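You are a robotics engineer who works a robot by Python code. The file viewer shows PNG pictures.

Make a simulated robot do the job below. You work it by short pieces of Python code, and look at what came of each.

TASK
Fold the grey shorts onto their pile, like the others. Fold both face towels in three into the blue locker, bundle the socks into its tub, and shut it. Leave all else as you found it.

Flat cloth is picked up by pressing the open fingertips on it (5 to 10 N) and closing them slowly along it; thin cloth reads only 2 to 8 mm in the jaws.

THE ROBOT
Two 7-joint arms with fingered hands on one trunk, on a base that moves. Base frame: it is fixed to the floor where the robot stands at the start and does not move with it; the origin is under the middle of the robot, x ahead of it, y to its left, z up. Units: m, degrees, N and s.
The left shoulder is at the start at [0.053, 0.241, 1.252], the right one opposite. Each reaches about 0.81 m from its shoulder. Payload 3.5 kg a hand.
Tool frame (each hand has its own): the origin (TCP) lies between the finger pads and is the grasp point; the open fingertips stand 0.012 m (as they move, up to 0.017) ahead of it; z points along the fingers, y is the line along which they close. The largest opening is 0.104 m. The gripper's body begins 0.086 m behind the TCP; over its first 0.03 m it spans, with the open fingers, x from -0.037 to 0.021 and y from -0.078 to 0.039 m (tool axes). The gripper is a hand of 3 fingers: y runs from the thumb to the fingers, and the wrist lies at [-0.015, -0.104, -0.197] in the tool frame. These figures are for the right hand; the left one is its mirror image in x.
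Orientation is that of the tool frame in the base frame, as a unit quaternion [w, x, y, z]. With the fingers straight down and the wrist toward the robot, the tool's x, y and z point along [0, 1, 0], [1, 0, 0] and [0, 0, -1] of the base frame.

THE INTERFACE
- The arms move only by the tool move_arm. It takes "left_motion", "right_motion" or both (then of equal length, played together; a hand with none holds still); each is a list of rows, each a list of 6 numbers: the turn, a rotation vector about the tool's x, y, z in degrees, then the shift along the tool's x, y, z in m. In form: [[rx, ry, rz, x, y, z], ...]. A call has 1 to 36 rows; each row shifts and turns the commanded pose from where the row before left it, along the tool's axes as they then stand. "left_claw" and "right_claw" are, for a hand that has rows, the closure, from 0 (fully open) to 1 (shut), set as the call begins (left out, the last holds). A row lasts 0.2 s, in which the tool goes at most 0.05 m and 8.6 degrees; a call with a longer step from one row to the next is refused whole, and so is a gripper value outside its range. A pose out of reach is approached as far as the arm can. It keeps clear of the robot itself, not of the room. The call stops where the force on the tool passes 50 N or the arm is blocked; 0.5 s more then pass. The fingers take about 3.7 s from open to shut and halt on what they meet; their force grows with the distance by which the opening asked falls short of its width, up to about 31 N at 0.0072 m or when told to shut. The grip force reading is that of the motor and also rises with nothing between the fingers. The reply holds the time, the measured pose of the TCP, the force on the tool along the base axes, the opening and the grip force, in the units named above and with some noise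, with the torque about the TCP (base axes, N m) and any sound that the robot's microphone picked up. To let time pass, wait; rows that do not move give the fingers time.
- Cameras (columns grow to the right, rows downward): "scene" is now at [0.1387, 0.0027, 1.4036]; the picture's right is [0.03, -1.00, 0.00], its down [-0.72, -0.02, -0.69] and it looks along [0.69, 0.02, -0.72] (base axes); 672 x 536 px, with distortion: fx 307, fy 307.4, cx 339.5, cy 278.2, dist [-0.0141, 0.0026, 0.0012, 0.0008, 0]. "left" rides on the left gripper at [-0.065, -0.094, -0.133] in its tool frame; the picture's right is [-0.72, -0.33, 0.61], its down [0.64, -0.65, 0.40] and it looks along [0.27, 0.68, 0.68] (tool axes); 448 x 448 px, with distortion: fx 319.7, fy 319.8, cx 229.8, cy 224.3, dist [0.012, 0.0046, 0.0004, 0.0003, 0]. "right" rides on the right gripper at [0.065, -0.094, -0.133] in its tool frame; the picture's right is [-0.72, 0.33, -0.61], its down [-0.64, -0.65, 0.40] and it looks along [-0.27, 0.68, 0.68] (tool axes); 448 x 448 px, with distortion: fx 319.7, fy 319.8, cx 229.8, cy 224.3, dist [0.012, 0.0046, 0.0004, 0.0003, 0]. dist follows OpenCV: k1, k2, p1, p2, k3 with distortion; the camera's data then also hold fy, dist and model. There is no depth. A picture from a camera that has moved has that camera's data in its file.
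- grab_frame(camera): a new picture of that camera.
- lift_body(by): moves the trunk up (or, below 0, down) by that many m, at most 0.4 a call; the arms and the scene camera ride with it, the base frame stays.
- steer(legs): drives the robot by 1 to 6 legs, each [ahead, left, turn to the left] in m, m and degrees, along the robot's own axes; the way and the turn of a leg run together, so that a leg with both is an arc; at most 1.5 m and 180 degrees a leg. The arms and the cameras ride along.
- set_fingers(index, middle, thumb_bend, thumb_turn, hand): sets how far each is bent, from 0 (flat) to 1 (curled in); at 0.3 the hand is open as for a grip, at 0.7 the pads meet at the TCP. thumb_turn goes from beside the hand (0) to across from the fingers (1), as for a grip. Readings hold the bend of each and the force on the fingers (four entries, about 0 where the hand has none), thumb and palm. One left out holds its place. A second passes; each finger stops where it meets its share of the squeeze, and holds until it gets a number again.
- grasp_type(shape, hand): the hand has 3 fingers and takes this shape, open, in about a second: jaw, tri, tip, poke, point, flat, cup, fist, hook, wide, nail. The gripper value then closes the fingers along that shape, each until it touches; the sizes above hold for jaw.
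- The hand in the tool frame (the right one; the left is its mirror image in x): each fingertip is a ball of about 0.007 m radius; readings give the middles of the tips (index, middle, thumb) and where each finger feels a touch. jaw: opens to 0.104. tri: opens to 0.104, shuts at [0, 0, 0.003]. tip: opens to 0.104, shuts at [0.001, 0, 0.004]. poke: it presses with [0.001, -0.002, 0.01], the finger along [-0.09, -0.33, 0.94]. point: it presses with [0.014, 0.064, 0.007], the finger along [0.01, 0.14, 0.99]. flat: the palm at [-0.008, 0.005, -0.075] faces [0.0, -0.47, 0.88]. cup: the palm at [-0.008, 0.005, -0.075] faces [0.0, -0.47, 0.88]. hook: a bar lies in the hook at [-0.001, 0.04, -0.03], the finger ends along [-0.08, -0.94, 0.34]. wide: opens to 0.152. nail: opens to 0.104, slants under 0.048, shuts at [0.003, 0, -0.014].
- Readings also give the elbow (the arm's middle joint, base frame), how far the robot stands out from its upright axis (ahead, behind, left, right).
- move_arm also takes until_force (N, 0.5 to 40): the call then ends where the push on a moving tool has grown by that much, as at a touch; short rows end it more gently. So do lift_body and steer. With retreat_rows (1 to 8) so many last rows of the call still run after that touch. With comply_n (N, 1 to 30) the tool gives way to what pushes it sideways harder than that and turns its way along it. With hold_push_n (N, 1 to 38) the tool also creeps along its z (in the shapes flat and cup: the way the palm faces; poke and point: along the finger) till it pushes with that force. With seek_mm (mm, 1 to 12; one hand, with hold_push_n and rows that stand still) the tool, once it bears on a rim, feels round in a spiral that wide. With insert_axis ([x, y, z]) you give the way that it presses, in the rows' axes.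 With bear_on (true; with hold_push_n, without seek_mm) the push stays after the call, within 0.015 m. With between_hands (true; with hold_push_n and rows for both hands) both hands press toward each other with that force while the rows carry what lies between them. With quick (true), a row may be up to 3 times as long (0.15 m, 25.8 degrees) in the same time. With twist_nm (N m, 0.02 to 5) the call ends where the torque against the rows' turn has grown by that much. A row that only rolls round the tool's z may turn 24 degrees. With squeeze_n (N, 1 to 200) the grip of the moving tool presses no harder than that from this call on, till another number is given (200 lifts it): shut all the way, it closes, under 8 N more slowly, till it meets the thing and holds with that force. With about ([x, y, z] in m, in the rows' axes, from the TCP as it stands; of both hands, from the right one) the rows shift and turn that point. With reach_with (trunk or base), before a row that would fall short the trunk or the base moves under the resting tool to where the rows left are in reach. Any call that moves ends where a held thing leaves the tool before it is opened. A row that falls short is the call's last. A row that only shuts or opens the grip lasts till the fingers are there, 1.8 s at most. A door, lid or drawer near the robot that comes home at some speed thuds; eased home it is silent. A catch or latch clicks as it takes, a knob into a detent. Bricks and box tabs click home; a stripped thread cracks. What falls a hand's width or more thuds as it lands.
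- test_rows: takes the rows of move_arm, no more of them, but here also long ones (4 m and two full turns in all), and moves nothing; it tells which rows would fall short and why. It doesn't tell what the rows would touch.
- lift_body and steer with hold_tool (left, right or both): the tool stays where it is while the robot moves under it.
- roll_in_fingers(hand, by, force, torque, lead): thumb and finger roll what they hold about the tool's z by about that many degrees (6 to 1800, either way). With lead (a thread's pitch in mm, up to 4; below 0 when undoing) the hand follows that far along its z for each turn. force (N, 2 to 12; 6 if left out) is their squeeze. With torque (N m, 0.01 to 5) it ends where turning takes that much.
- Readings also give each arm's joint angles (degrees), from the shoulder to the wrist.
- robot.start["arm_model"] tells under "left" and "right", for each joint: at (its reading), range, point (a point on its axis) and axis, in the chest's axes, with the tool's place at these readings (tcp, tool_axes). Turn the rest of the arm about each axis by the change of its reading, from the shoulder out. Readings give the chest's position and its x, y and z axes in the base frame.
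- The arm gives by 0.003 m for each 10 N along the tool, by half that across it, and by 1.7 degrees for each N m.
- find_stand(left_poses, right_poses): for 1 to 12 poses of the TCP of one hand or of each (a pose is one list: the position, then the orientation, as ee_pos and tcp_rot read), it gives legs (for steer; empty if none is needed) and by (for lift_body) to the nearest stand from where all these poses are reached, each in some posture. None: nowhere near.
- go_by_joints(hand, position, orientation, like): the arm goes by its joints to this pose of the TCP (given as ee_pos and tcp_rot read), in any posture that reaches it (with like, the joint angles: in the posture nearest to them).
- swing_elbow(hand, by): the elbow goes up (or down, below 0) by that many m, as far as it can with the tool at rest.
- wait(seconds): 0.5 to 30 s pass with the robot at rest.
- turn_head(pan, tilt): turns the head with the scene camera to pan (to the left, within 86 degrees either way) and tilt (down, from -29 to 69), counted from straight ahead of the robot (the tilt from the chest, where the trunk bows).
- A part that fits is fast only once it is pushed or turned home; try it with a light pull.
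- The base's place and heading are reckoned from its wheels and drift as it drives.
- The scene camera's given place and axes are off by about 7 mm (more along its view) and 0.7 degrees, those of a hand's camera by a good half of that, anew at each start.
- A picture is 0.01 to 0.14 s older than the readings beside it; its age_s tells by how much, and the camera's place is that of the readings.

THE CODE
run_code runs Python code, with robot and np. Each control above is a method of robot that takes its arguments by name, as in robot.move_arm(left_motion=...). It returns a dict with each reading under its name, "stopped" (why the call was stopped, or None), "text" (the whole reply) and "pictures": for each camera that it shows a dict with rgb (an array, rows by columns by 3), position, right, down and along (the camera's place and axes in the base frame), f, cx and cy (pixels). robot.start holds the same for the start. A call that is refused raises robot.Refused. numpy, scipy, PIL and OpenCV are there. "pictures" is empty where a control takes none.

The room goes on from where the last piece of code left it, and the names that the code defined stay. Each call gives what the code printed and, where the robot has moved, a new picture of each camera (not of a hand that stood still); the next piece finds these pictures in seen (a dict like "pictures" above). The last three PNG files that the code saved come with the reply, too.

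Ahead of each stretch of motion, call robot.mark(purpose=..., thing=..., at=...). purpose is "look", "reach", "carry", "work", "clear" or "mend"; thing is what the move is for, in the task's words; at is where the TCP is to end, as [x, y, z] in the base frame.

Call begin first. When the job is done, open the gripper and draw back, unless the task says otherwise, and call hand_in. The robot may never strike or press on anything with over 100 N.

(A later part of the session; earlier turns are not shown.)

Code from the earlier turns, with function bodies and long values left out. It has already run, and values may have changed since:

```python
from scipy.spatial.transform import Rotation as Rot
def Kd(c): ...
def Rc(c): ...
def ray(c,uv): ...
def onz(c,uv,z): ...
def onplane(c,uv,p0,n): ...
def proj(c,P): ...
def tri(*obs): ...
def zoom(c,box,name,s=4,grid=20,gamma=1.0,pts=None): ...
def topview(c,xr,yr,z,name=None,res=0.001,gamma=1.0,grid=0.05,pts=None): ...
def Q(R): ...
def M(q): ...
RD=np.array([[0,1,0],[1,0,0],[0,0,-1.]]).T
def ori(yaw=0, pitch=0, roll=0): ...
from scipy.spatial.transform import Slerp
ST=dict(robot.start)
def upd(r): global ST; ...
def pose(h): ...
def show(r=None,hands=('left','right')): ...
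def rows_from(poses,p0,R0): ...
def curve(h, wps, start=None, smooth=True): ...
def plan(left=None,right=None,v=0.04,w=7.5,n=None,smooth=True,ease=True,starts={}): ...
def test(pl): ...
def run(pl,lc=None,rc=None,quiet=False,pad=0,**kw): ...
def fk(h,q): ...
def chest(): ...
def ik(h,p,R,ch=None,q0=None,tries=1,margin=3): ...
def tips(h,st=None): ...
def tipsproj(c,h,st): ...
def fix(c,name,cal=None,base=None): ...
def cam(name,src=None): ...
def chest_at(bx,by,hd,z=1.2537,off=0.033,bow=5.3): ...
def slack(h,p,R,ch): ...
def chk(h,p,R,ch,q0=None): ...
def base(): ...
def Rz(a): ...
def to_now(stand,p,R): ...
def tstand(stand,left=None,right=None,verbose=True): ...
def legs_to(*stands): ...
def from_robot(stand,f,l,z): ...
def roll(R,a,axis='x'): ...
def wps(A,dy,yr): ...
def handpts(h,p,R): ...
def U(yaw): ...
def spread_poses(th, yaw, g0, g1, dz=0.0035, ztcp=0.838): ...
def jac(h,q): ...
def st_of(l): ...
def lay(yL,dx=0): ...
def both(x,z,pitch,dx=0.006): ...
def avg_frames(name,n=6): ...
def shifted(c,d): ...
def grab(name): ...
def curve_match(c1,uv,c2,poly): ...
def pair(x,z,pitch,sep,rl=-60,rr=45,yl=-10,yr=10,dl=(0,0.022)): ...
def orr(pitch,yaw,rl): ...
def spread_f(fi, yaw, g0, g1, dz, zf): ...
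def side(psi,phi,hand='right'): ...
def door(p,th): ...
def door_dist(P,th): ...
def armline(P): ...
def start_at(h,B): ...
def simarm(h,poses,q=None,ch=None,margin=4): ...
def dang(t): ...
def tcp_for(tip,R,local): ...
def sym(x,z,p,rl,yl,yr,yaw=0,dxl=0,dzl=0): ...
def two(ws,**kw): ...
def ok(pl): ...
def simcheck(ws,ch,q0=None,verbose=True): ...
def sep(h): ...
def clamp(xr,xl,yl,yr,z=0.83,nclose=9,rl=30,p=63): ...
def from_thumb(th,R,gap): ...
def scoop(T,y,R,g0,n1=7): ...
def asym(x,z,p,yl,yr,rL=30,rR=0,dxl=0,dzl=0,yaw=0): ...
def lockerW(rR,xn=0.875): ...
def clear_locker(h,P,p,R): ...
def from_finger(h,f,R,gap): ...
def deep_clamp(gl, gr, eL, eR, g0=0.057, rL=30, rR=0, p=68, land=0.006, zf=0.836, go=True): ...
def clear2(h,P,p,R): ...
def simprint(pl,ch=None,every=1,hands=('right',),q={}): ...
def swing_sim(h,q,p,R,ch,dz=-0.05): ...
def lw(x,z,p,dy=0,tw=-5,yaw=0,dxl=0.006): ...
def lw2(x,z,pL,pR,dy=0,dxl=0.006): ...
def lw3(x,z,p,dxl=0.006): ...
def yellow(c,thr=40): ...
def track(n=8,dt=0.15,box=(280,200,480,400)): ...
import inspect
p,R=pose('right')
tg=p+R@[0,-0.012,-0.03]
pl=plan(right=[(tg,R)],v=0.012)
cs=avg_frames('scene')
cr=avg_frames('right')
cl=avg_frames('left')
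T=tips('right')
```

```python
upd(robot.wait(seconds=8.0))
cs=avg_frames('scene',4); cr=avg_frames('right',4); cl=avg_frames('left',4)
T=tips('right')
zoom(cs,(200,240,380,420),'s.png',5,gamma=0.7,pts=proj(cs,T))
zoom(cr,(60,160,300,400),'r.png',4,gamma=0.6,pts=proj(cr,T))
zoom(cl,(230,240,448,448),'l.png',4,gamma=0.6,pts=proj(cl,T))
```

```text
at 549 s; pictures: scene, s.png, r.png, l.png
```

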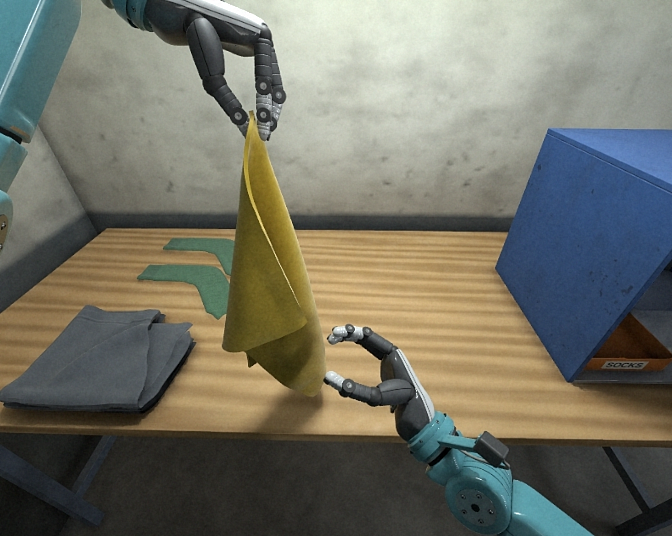

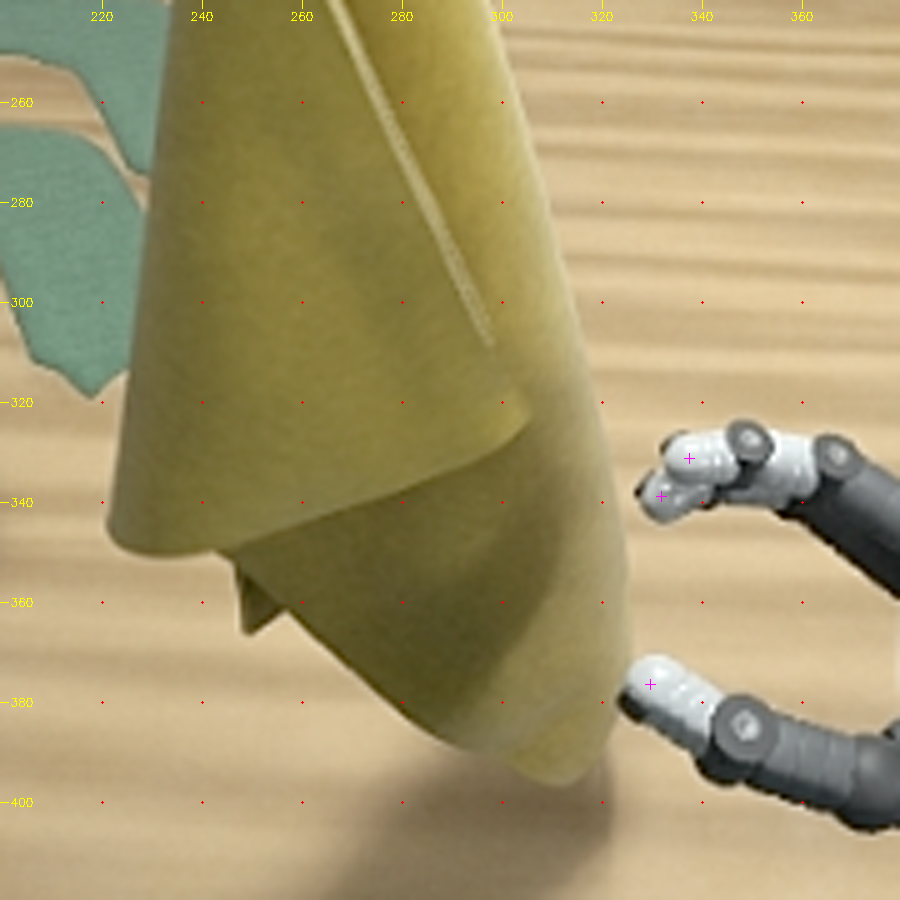

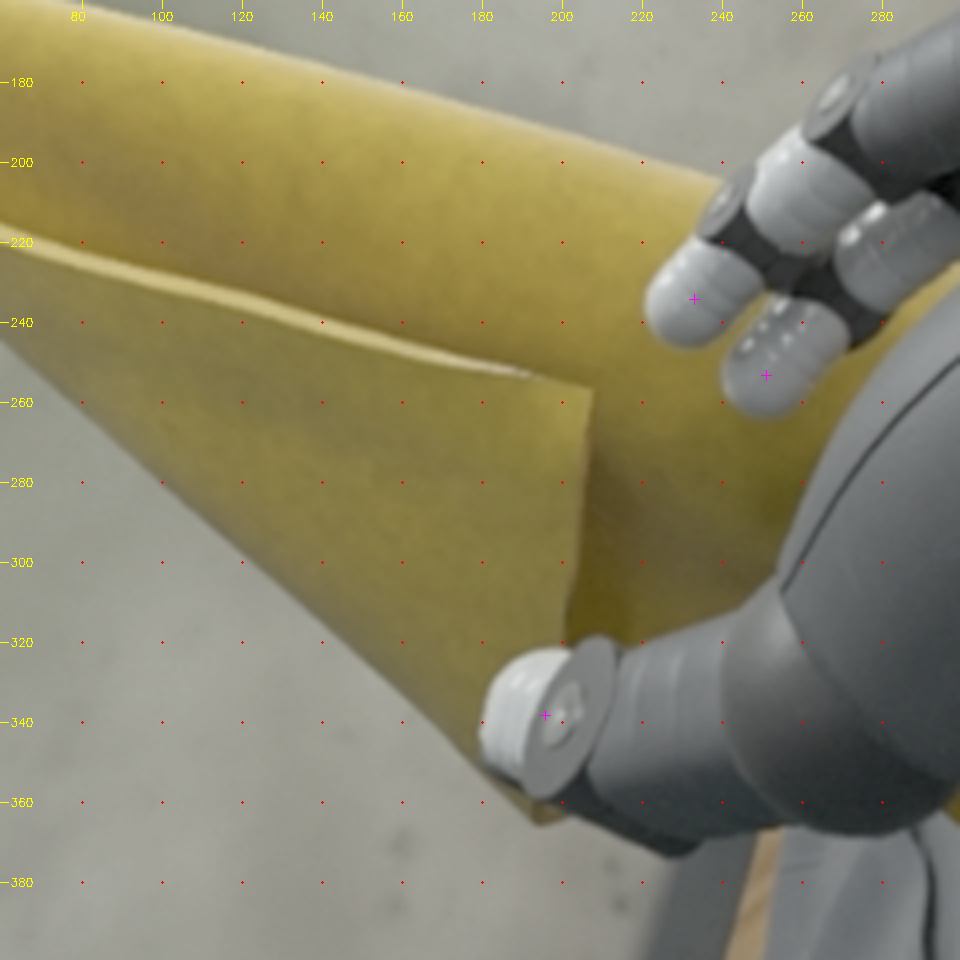

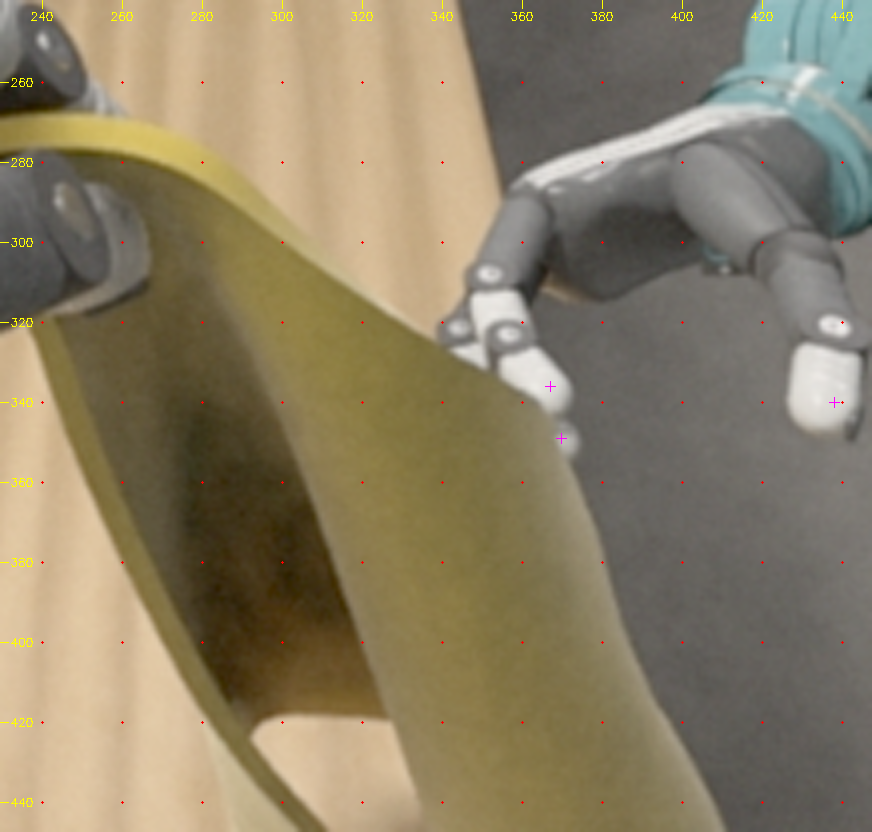

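```python
A,res=tri((cs,(305.5,322.5)),(cr,(207,257)))
print(A,res)
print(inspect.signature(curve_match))
def line3d(c1,a1,b1,c2,a2,b2):
    n1=np.cross(ray(c1,a1),ray(c1,b1)); n2=np.cross(ray(c2,a2),ray(c2,b2))
    n1/=np.linalg.norm(n1);n2/=np.linalg.norm(n2)
    d=np.cross(n1,n2); s=np.linalg.norm(d); return d/s,s
print('short',line3d(cs,(298,309),(277,262),cr,(190,252),(100,229)))
print('long',line3d(cs,(300,328),(262,343),cr,(206,275),(201,318)))
for uv in [(298,309),(288,286),(277,262),(267,240)]:
    n2=np.cross(ray(cr,(190,252)),ray(cr,(100,229)))
    print('s',onplane(cs,uv,cr['position'],n2).round(4))
for uv in [(297,330),(282,336),(262,343),(243,350)]:
    n2=np.cross(ray(cr,(206,275)),ray(cr,(201,318)))
    print('l',onplane(cs,uv,cr['position'],n2).round(4))
print('left fold bottom',tri((cs,(222,347)),(cr,(195,365))))
```

```text
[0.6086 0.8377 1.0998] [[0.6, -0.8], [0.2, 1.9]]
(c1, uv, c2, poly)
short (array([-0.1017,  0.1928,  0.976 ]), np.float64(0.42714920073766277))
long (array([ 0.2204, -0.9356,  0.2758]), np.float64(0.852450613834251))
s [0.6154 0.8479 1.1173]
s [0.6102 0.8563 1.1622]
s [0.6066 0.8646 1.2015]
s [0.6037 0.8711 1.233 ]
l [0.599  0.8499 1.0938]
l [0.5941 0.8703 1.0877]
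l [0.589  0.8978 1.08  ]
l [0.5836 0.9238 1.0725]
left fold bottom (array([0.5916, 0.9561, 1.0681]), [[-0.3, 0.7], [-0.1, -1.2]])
at 549 s; pictures: none, as the robot has not moved
```

```python
R=Rz(9)@roll(RD,112)
tg=np.array([0.598,0.872,1.119])
z=R[:,2]; print(R.round(2))
pre=tg-0.074*z; print(pre)
robot.mark(purpose='mend',thing='yellow face towel corner',at=tg.tolist())
pl=plan(right=[(pre,R),(tg-0.04*z,R),(tg,R)],v=0.02,w=6)
if ok(pl):
    run(pl,rc=0.58,pad=2)
cs=avg_frames('scene',3); cr=avg_frames('right',3); cl=avg_frames('left',3)
T=tips('right'); print(T.round(4))
zoom(cs,(200,240,380,420),'s.png',5,gamma=0.7,pts=proj(cs,T))
zoom(cr,(100,160,340,400),'r.png',4,gamma=0.6,pts=proj(cr,T))
zoom(cl,(230,240,448,448),'l.png',4,gamma=0.6,pts=proj(cl,T))
```

```text
[[ 0.06  0.99 -0.15]
 [-0.37  0.16  0.92]
 [ 0.93  0.    0.37]]
[0.6087 0.8042 1.0913]
8 rows: every row is in reach
t 551.2 stopped: None | base [0.1633, 0.8043, -0.8] chest [0.1929, 0.8025, 1.2495] 
  right [0.5979, 0.8718, 1.1188] [0.631, -0.361, -0.426, -0.538] F [0.6, 2.8, 5.2] gap 0.0417 grip 0.1 ff [0.1, 0.0, 0.1, 0.0, 0.0, 0.1] q [39.0, 27.4, -62.7, 105.0, 50.0, 11.5, 95.4] elb [0.374, 0.444, 1.022]
  extra {'left_mean force': [0.9, 0.1, -2.56], 'right_mean force': [0.76, 2.91, 5.12], "right joints allow a turn about the tool's z of": [190.0, -130.0], 'stops so far': 2}
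[[0.6265 0.8773 1.1254]
 [0.6253 0.8852 1.1103]
 [0.5681 0.8698 1.1198]]
at 552 s; pictures: scene, right, s.png, r.png, l.png
```

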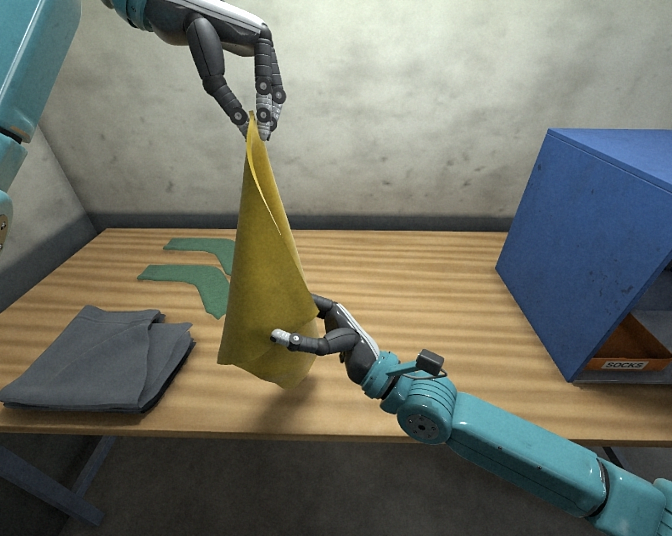

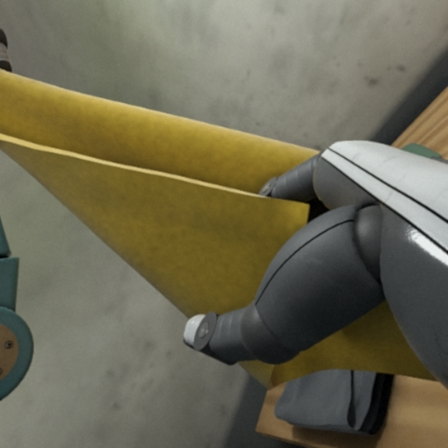

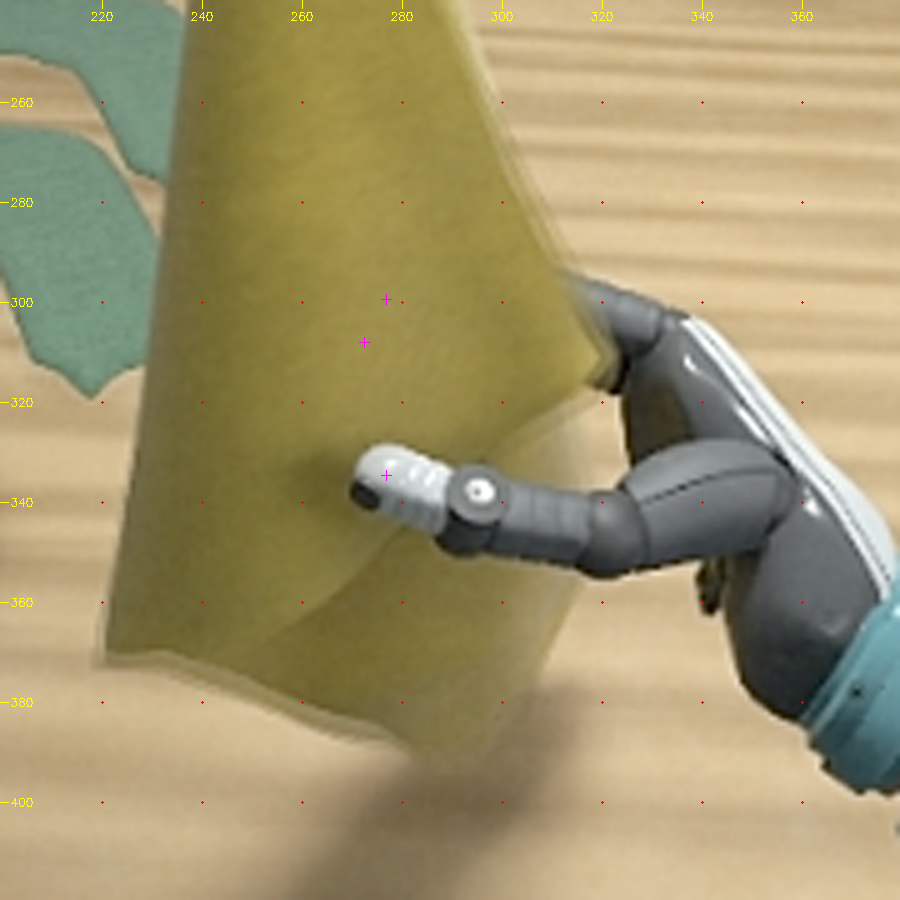

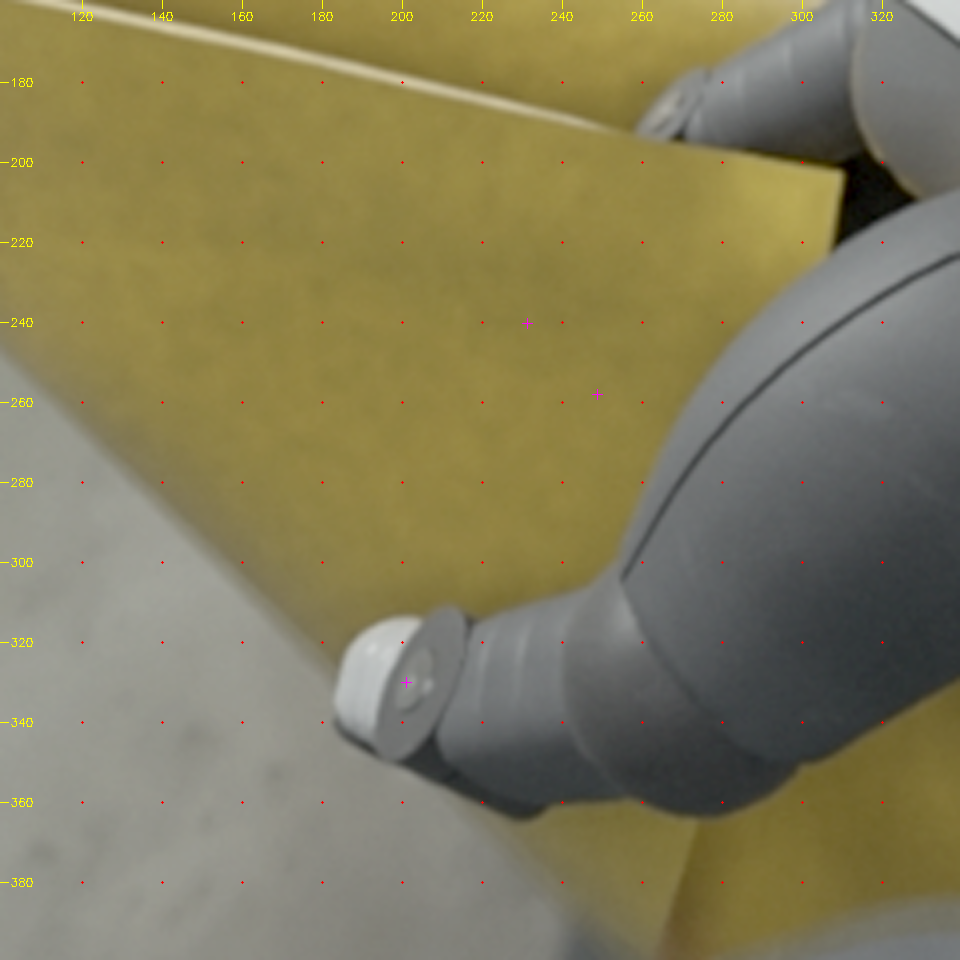

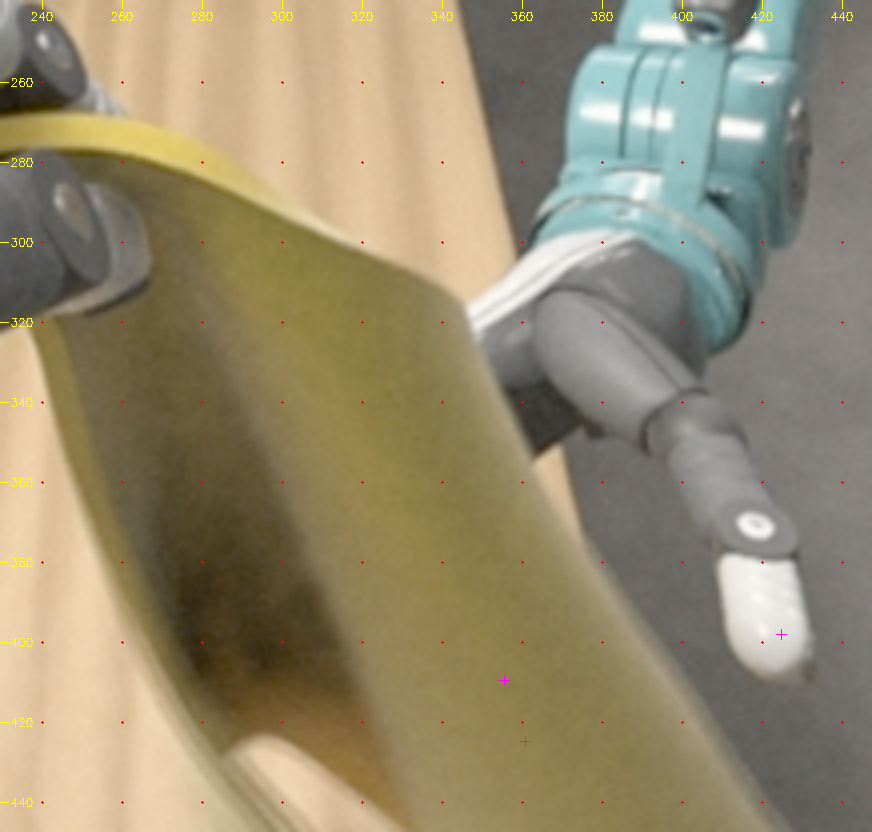

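```python
A,res=tri((cs,(320,312)),(cr,(310,202))); p,R=pose('right'); print(A,res,(A-p)@R)
robot.mark(purpose='reach',thing='yellow face towel corner',at=p.tolist())
r=upd(robot.move_arm(right_motion=[[0]*6]*10,right_claw=1))
show(r,hands=('right',)); print(sep('right'),ST['right_fingertips'])
cs=avg_frames('scene',3); cr=avg_frames('right',3); cl=avg_frames('left',3)
T=tips('right'); print(T.round(4))
zoom(cs,(200,240,380,420),'s.png',5,gamma=0.7,pts=proj(cs,T))
zoom(cr,(100,160,340,400),'r.png',4,gamma=0.6,pts=proj(cr,T))
zoom(cl,(230,240,448,448),'l.png',4,gamma=0.6,pts=proj(cl,T))
```

```text
[0.627  0.8186 1.101 ] [[0.4, -0.7], [0.5, 2.4]] [ 0.005   0.0201 -0.0596]
t 556.2 stopped: None | base [0.1633, 0.8043, -0.8] chest [0.1928, 0.8025, 1.2495] 
  right [0.5977, 0.8717, 1.1189] [0.631, -0.362, -0.425, -0.539] F [0.6, 2.8, 5.2] gap 0.0 grip 31.5 ff [0.0, 0.0, 0.0, 0.0, 0.0, 0.0] q [38.9, 27.4, -62.6, 105.1, 50.0, 11.5, 95.4] elb [0.374, 0.444, 1.022]
  extra {'left_mean force': [0.83, 0.04, -2.54], 'right_mean force': [0.65, 2.82, 5.24], "right joints allow a turn about the tool's z of": [190.0, -130.0], 'stops so far': 2}
[0.0125 0.0149] [[0.0062, 0.0021, 0.0038], [-0.0115, 0.0024, 0.0039], [-0.001, -0.0081, 0.0029]]
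[[0.5996 0.8732 1.1261]
 [0.5988 0.8799 1.1097]
 [0.5892 0.8735 1.1191]]
at 557 s; pictures: scene, right, s.png, r.png, l.png
```

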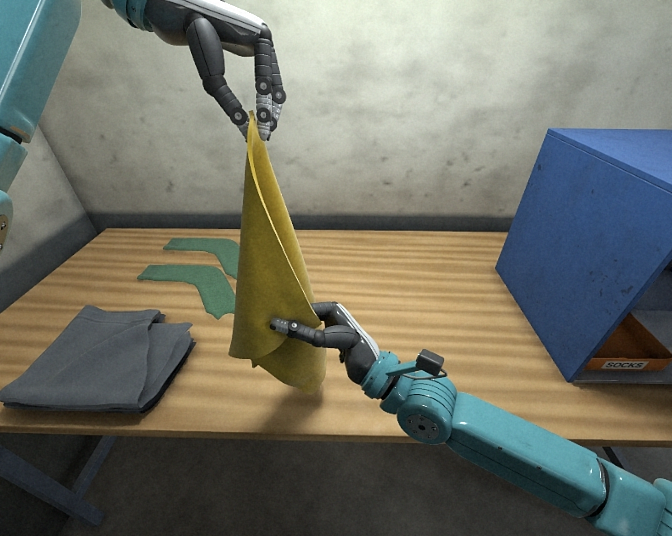

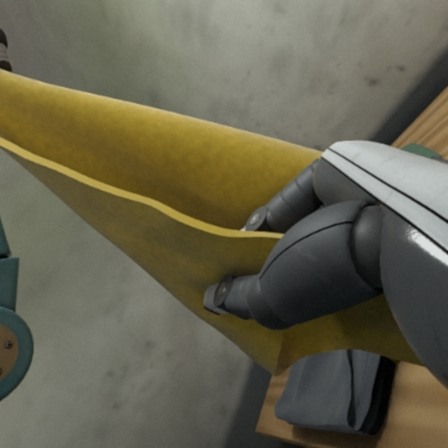

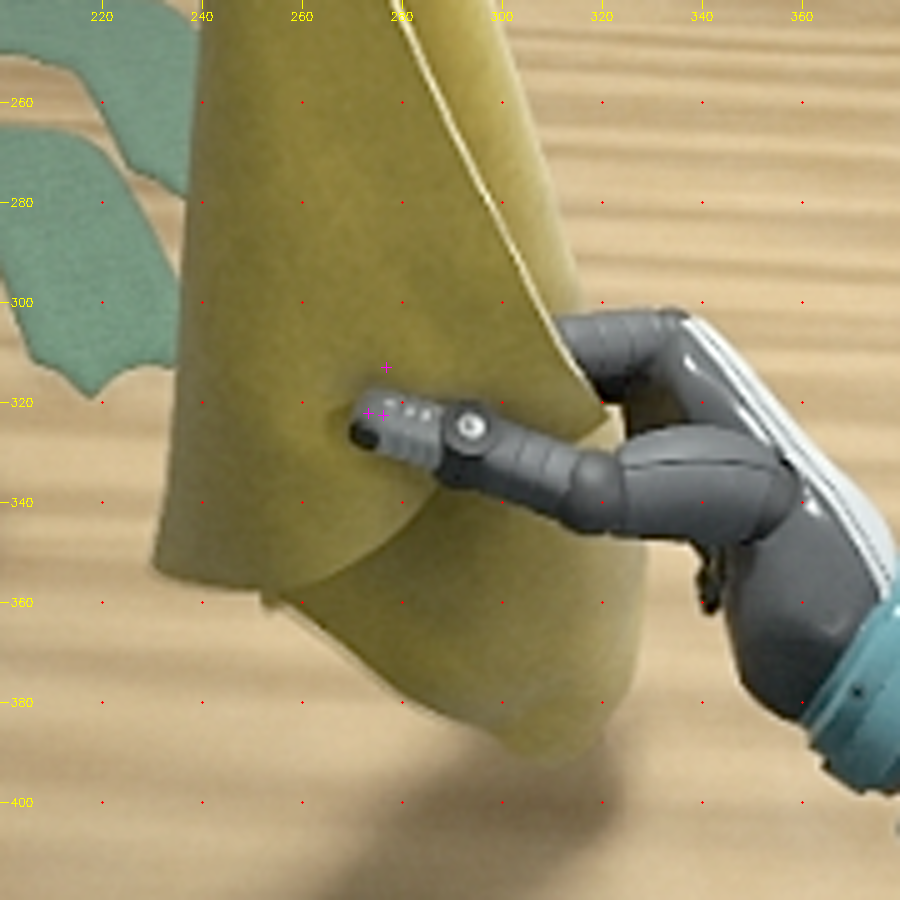

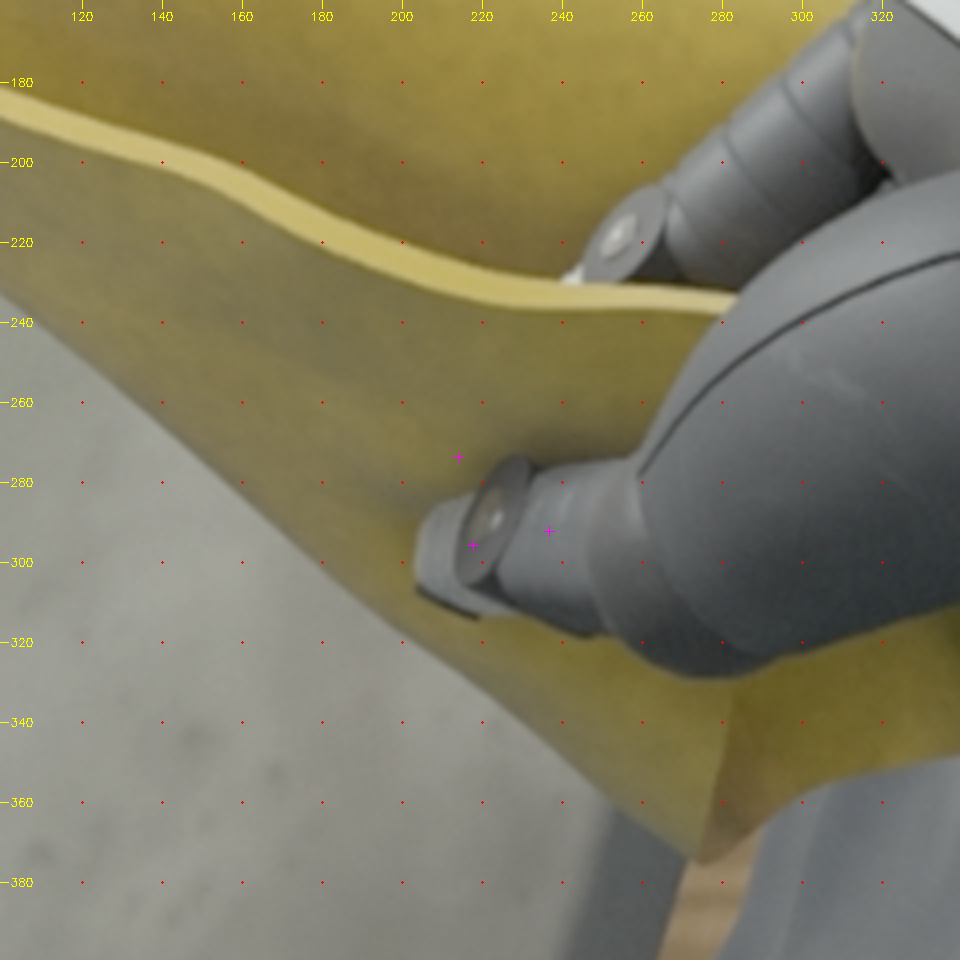

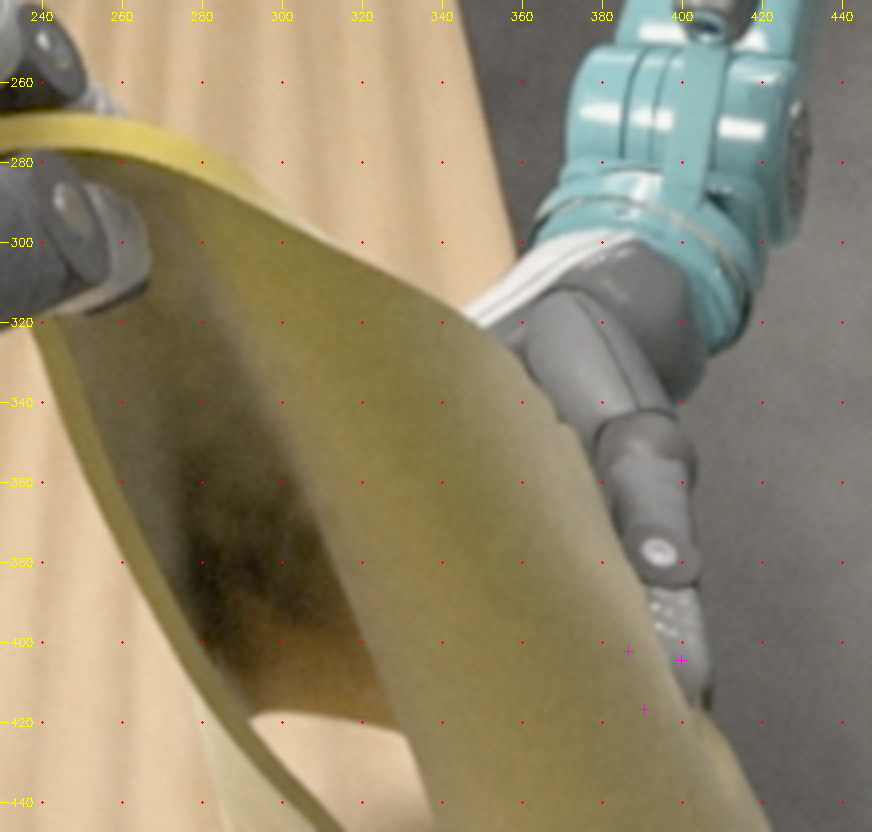

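```python
pL,RL=pose('left'); pR,RR=pose('right')
tL=np.array([0.553,0.902,1.245]); tR=np.array([0.553,0.686,1.222])
RLt,RRt=orr(-20,0,-40),orr(-20,0,40)
sl=Slerp([0,1],Rot.from_matrix([RL,RLt])); sr=Slerp([0,1],Rot.from_matrix([RR,RRt]))
d0=pR-pL; d1=tR-tL; print(np.linalg.norm(d0),np.linalg.norm(d1))
WL=[];WR=[]
for u in (0.25,0.5,0.75,1):
    a=pL+(tL-pL)*np.array([u,u,u**1.5])
    om=np.arccos(d0@d1/np.linalg.norm(d0)/np.linalg.norm(d1))
    d=np.sin((1-u)*om)*d0+np.sin(u*om)*d1; d=d/np.linalg.norm(d)*(0.217 if u==1 else 0.212)
    WL.append((a,sl(u).as_matrix())); WR.append((a+d,sr(u).as_matrix()))
    print(a.round(3),(a+d).round(3))
pl=plan(left=WL,right=WR,v=0.022,w=6)
ok(pl)
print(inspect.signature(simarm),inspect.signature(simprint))
```

```text
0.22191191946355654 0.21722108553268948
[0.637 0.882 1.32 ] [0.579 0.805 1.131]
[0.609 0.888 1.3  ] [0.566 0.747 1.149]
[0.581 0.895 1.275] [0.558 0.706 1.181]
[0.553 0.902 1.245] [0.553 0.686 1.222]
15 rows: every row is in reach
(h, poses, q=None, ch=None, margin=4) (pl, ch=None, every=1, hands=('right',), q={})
at 559 s; pictures: scene
```

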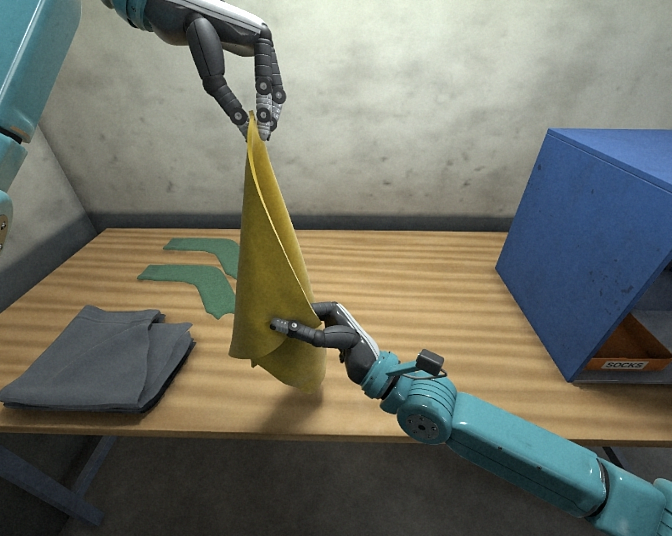

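```python
robot.mark(purpose='work',thing='yellow face towel',at=tR.tolist())
run(pl,pad=2)
upd(robot.wait(seconds=2.0))
cs=avg_frames('scene',3)
zoom(cs,(180,120,520,440),'s.png',3,gamma=0.8)
print(sep('left'),sep('right'))
```

```text
t 562.4 stopped: None | base [0.1633, 0.8043, -0.8] chest [0.193, 0.8024, 1.2489] 
  left [0.5528, 0.9014, 1.2449] [0.123, 0.614, 0.694, -0.356] F [1.3, 0.5, -2.9] gap 0.0 grip 31.5 ff [0.0, 0.0, 0.1, 0.0, 0.0, 0.0] q [85.9, 46.1, -41.0, 121.8, 94.0, -92.4, 94.3] elb [0.441, 1.244, 1.231]
  right [0.5521, 0.6865, 1.2229] [-0.352, 0.699, 0.611, 0.123] F [-0.3, 1.2, 1.4] gap 0.0 grip 31.0 ff [0.0, 0.0, 0.1, 0.0, 0.0, 0.0] q [93.8, 55.2, -56.3, 123.5, 97.7, -79.9, 90.4] elb [0.4, 0.326, 1.257]
  extra {'left_mean force': [1.31, 0.73, -3.17], 'right_mean force': [-0.4, 1.0, 1.73], "left joints allow a turn about the tool's z of": [220.0, -120.0], "right joints allow a turn about the tool's z of": [130.0, -220.0], 'stops so far': 2}
[0.0127 0.0117] [0.0135 0.016 ]
at 565 s; pictures: scene, right, left, s.png
```

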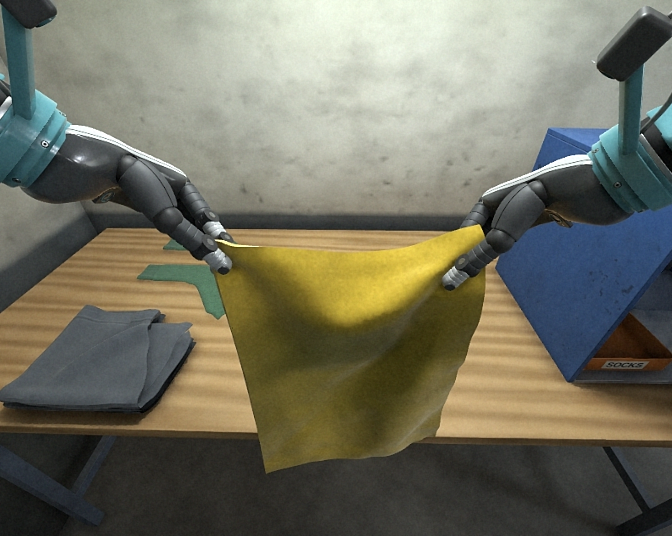

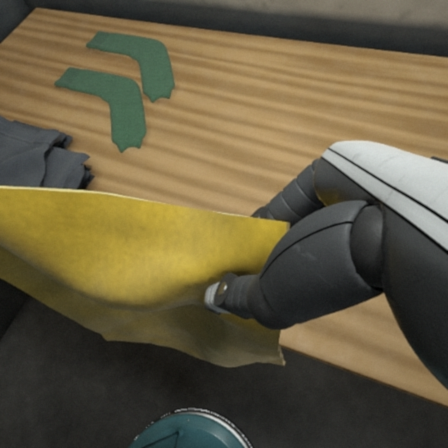

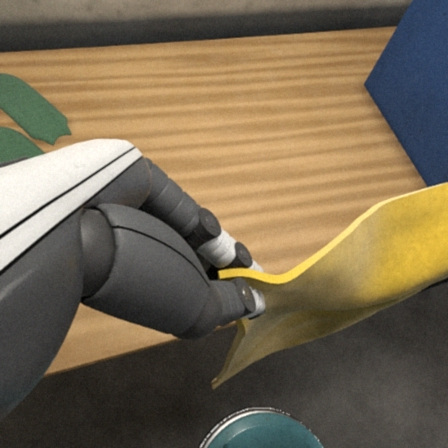

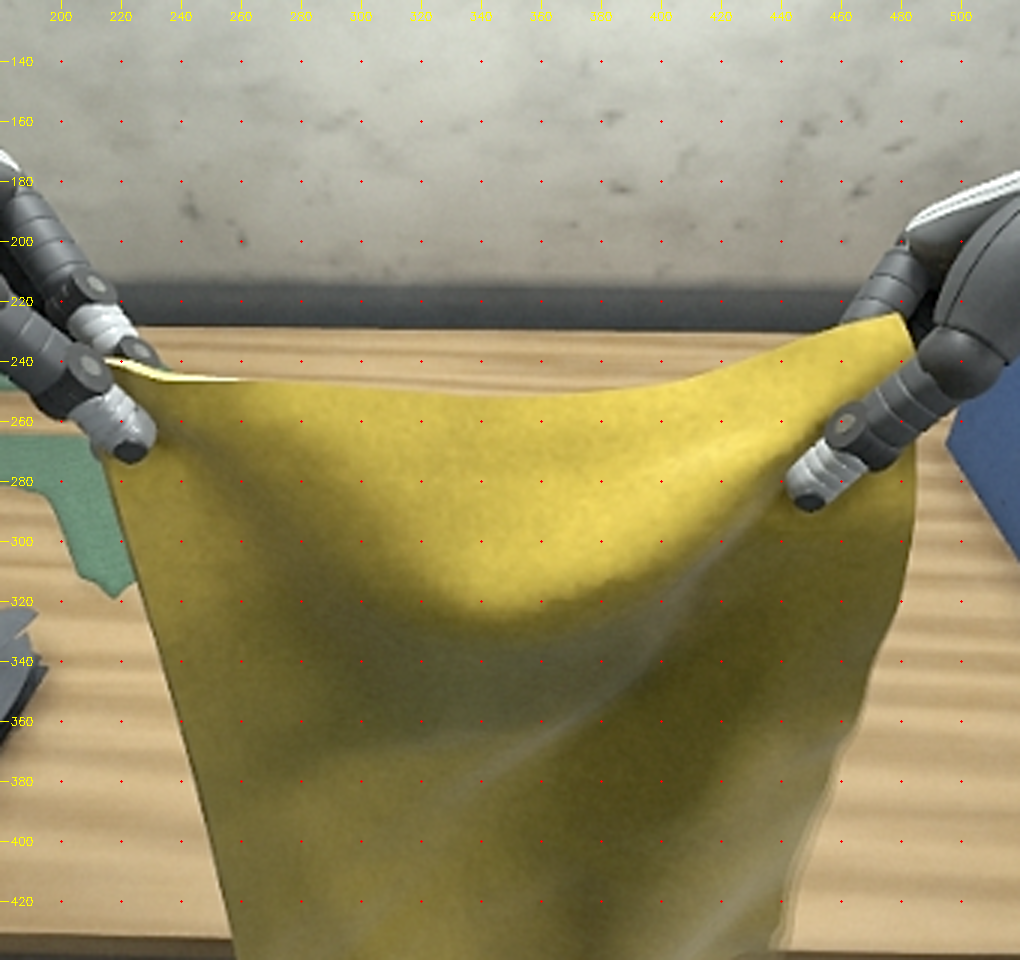

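```python
cs=grab('scene');cr=grab('right');cl=grab('left')
zoom(cs,(240,380,480,500),'s.png',4,gamma=0.7)
zoom(cr,(0,160,320,400),'r.png',3,gamma=0.7)
zoom(cl,(180,160,448,420),'l.png',3,gamma=0.7)
print('BL',tri((cs,(266,473)),(cl,(213,388)),(cr,(105,340))))
print('BR',tri((cs,(436,436)),(cr,(285,364))))
print('TR',tri((cs,(479,224)),(cr,(290,222))))
for uv in [(100,434),(240,434),(460,438),(600,441)]: print(onz(cs,uv,0.8206).round(3))
```

```text
BL (array([0.4995, 0.9076, 0.8847]), [[-0.6, -0.5], [0.5, 1.4], [1.0, -0.7]])
BR (array([0.5476, 0.6342, 0.8884]), [[-0.5, -0.3], [0.4, 0.6]])
TR (array([0.5748, 0.6584, 1.2653]), [[-0.2, -0.1], [0.2, 0.4]])
[0.593 1.246 0.821]
[0.589 0.98  0.821]
[0.573 0.568 0.821]
[0.561 0.31  0.821]
at 566 s; pictures: s.png, r.png, l.png
```

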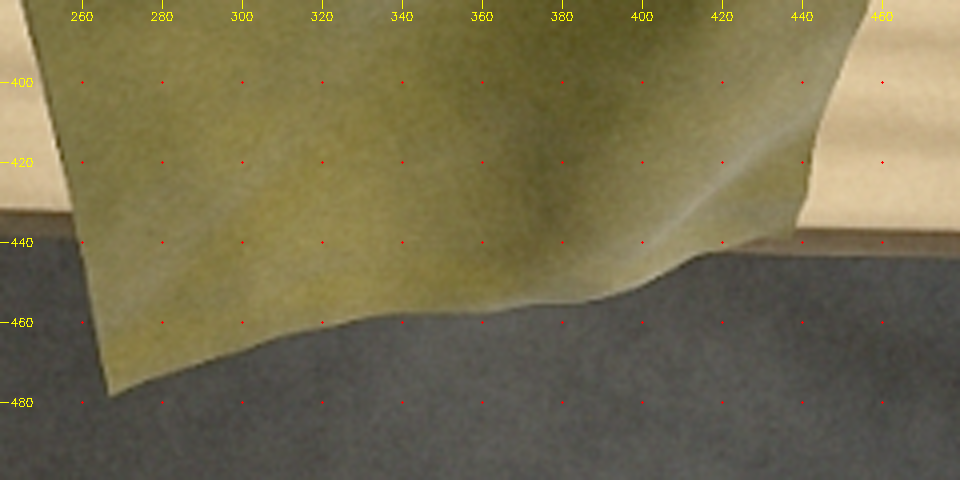

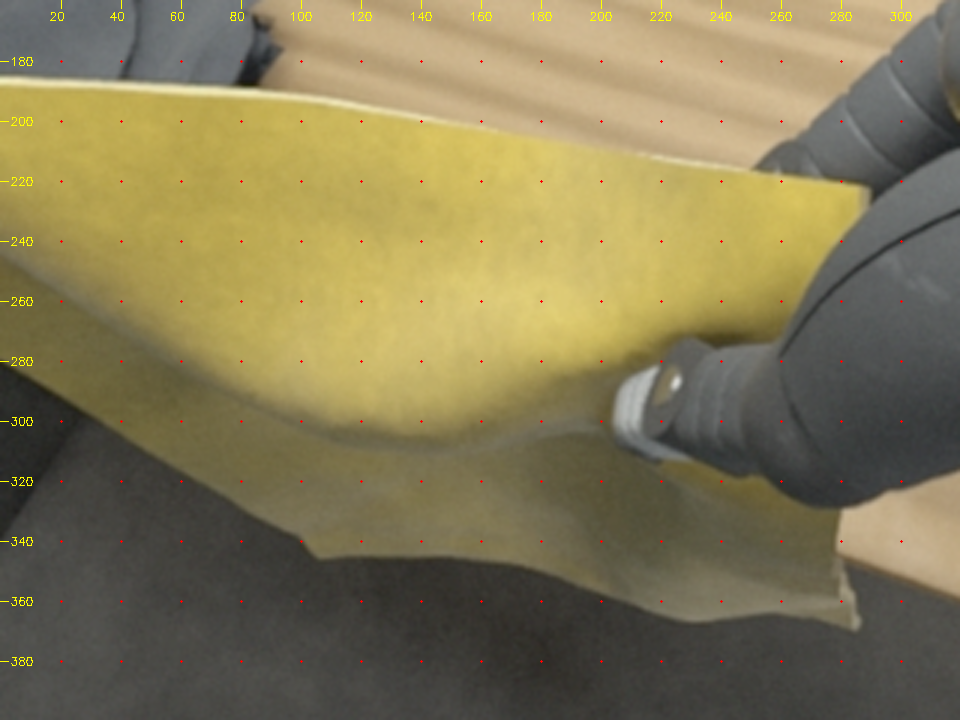

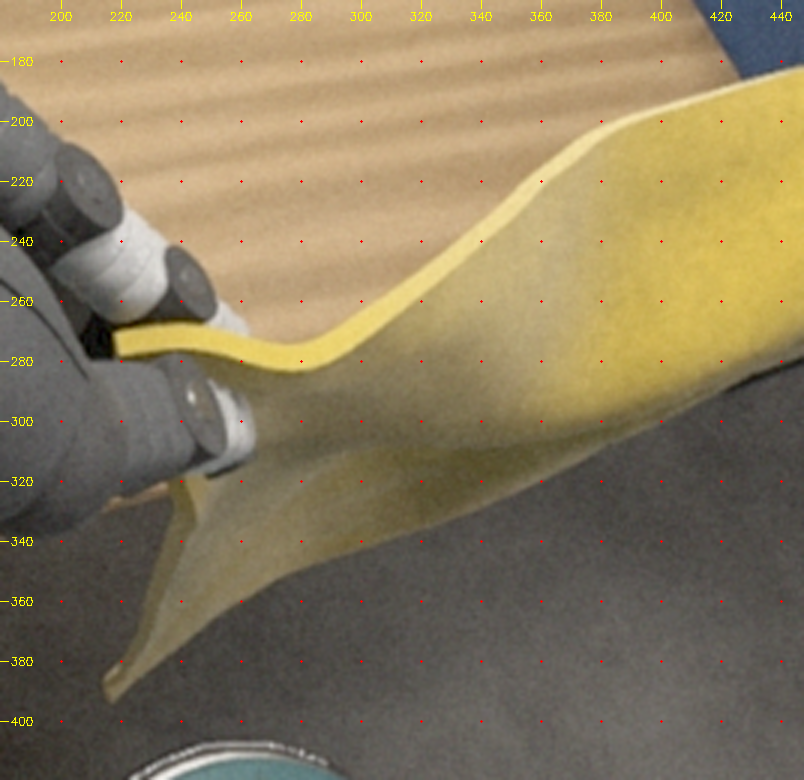

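```python
yl,yr=0.905,0.678
ws=[sym(0.556,1.157,-20,40,yl,yr,dxl=0.003,dzl=0.025),
    sym(0.572,1.110,-20,40,yl,yr,dxl=0.007,dzl=0.026),
    sym(0.655,1.094,-20,40,yl,yr,dxl=0.012,dzl=0.026),
    sym(0.748,1.044,-15,38,yl,yr,dxl=0.018,dzl=0.024),
    sym(0.826,0.963,-3,33,yl,yr,dxl=0.021,dzl=0.022)]
pl=two(ws,v=0.022,w=6)
if ok(pl):
    robot.mark(purpose='work',thing='yellow face towel',at=ws[-1][1][0].tolist())
    run(pl,pad=2)
    upd(robot.turn_head(pan=0,tilt=50))
    cs=avg_frames('scene',3)
    zoom(cs,(180,120,520,440),'s.png',3,gamma=0.8)
    print(sep('left'),sep('right'))
```

```text
21 rows: every row is in reach
t 571.0 stopped: None | base [0.1633, 0.8043, -0.8] chest [0.1928, 0.8024, 1.2497] 
  left [0.8473, 0.9049, 0.9853] [0.182, 0.673, 0.683, -0.216] F [-0.2, 0.1, -2.9] gap 0.0 grip 30.9 ff [0.0, 0.0, 0.1, 0.0, 0.0, 0.1] q [70.6, 19.9, -54.9, 52.9, 67.2, -50.7, 33.2] elb [0.488, 1.12, 1.14]
  right [0.8254, 0.6794, 0.9617] [-0.22, 0.682, 0.675, 0.179] F [-0.4, 0.9, 2.0] gap 0.0 grip 30.9 ff [0.0, 0.0, 0.0, 0.1, 0.0, 0.0] q [72.3, 25.6, -68.2, 57.9, 76.8, -43.9, 35.2] elb [0.473, 0.452, 1.146]
  extra {'left_mean force': [0.21, 0.15, -2.8], 'right_mean force': [-0.23, 0.66, 1.82], "left joints allow a turn about the tool's z of": [30.0, -50.0], "right joints allow a turn about the tool's z of": [60.0, -40.0], 'stops so far': 2}
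[0.013  0.0122] [0.012  0.0148]
at 572 s; pictures: scene, right, left, s.png
```

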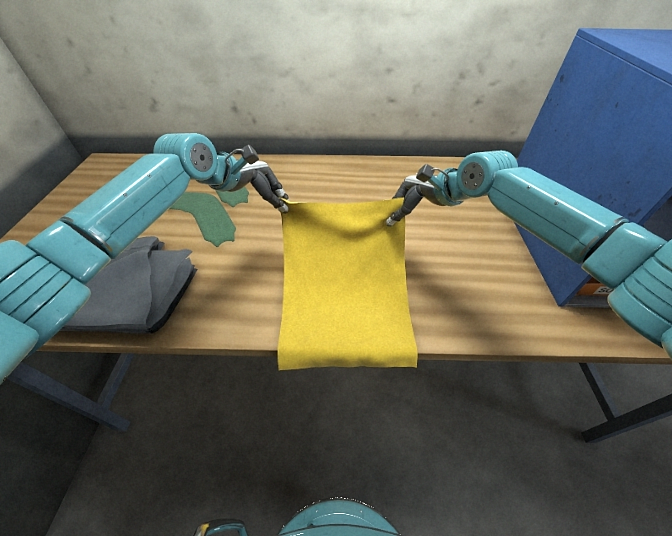

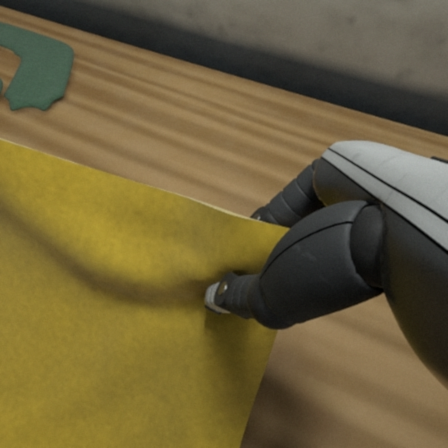

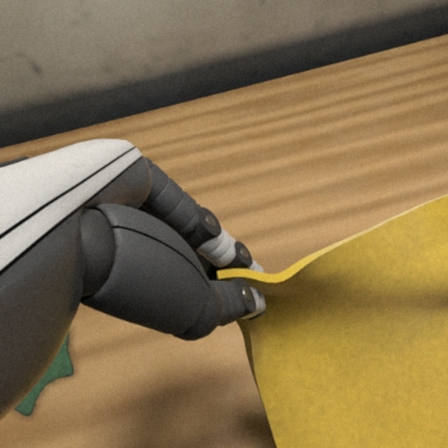

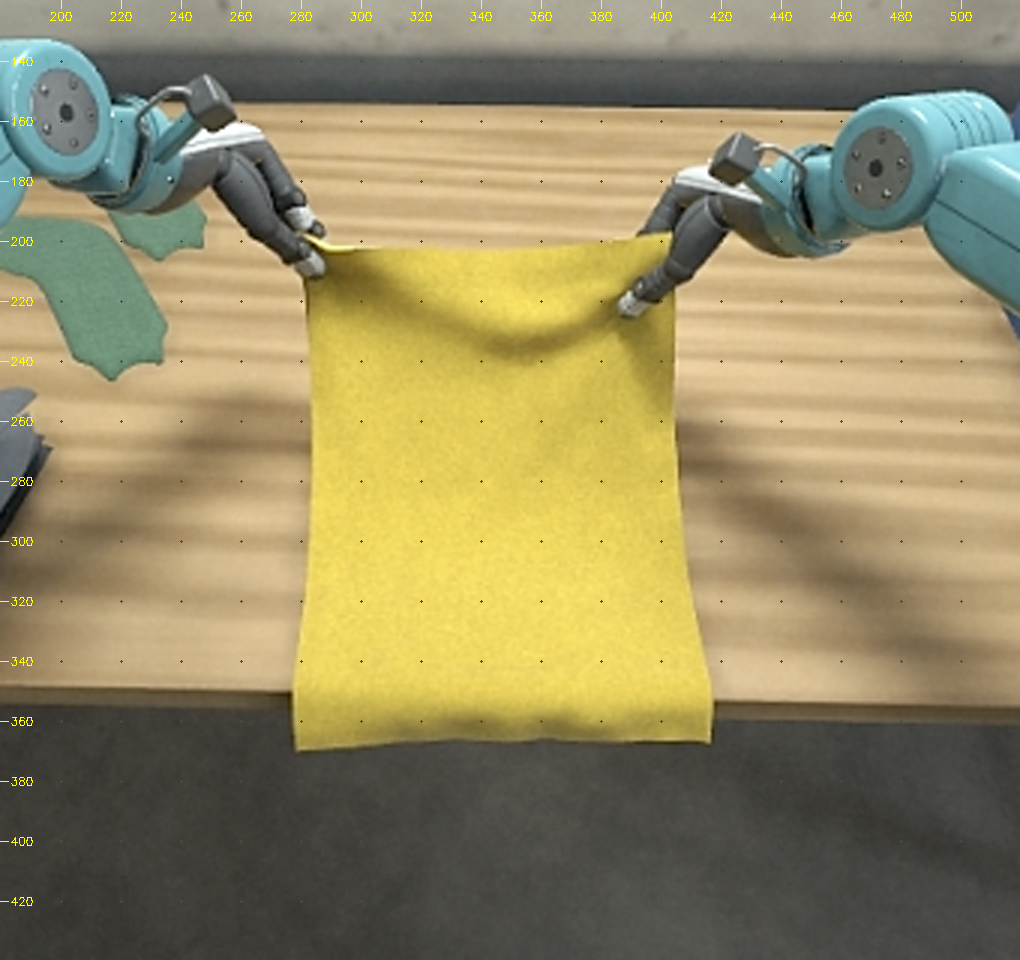

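```python
eL=onz(cs,(277,350),0.8206); eR=onz(cs,(417.5,353),0.8206); print(eL.round(4),eR.round(4),cs['position'])
for e,uv in ((eL,(278,370)),(eR,(416.5,367.3))):
    v=ray(cs,uv); o=np.array(cs['position'])
    for z in (0.82,0.81,0.80,0.79,0.78):
        P=onz(cs,uv,z); print(z,P.round(3),'len',np.hypot(P[0]-e[0],P[2]-0.8226).round(3))
zoom(cs,(260,320,440,390),'s.png',6,gamma=1.0,grid=10)
```

```text
[0.59   0.9173 0.8206] [0.578  0.6353 0.8206] [0.3018 0.7981 1.3877]
0.82 [0.548 0.911 0.82 ] len 0.042
0.81 [0.552 0.913 0.81 ] len 0.04
0.8 [0.557 0.915 0.8  ] len 0.04
0.79 [0.561 0.917 0.79 ] len 0.044
0.78 [0.565 0.919 0.78 ] len 0.049
0.82 [0.548 0.643 0.82 ] len 0.03
0.81 [0.553 0.64  0.81 ] len 0.028
0.8 [0.557 0.637 0.8  ] len 0.031
0.79 [0.561 0.634 0.79 ] len 0.037
0.78 [0.566 0.632 0.78 ] len 0.044
at 572 s; pictures: s.png
```

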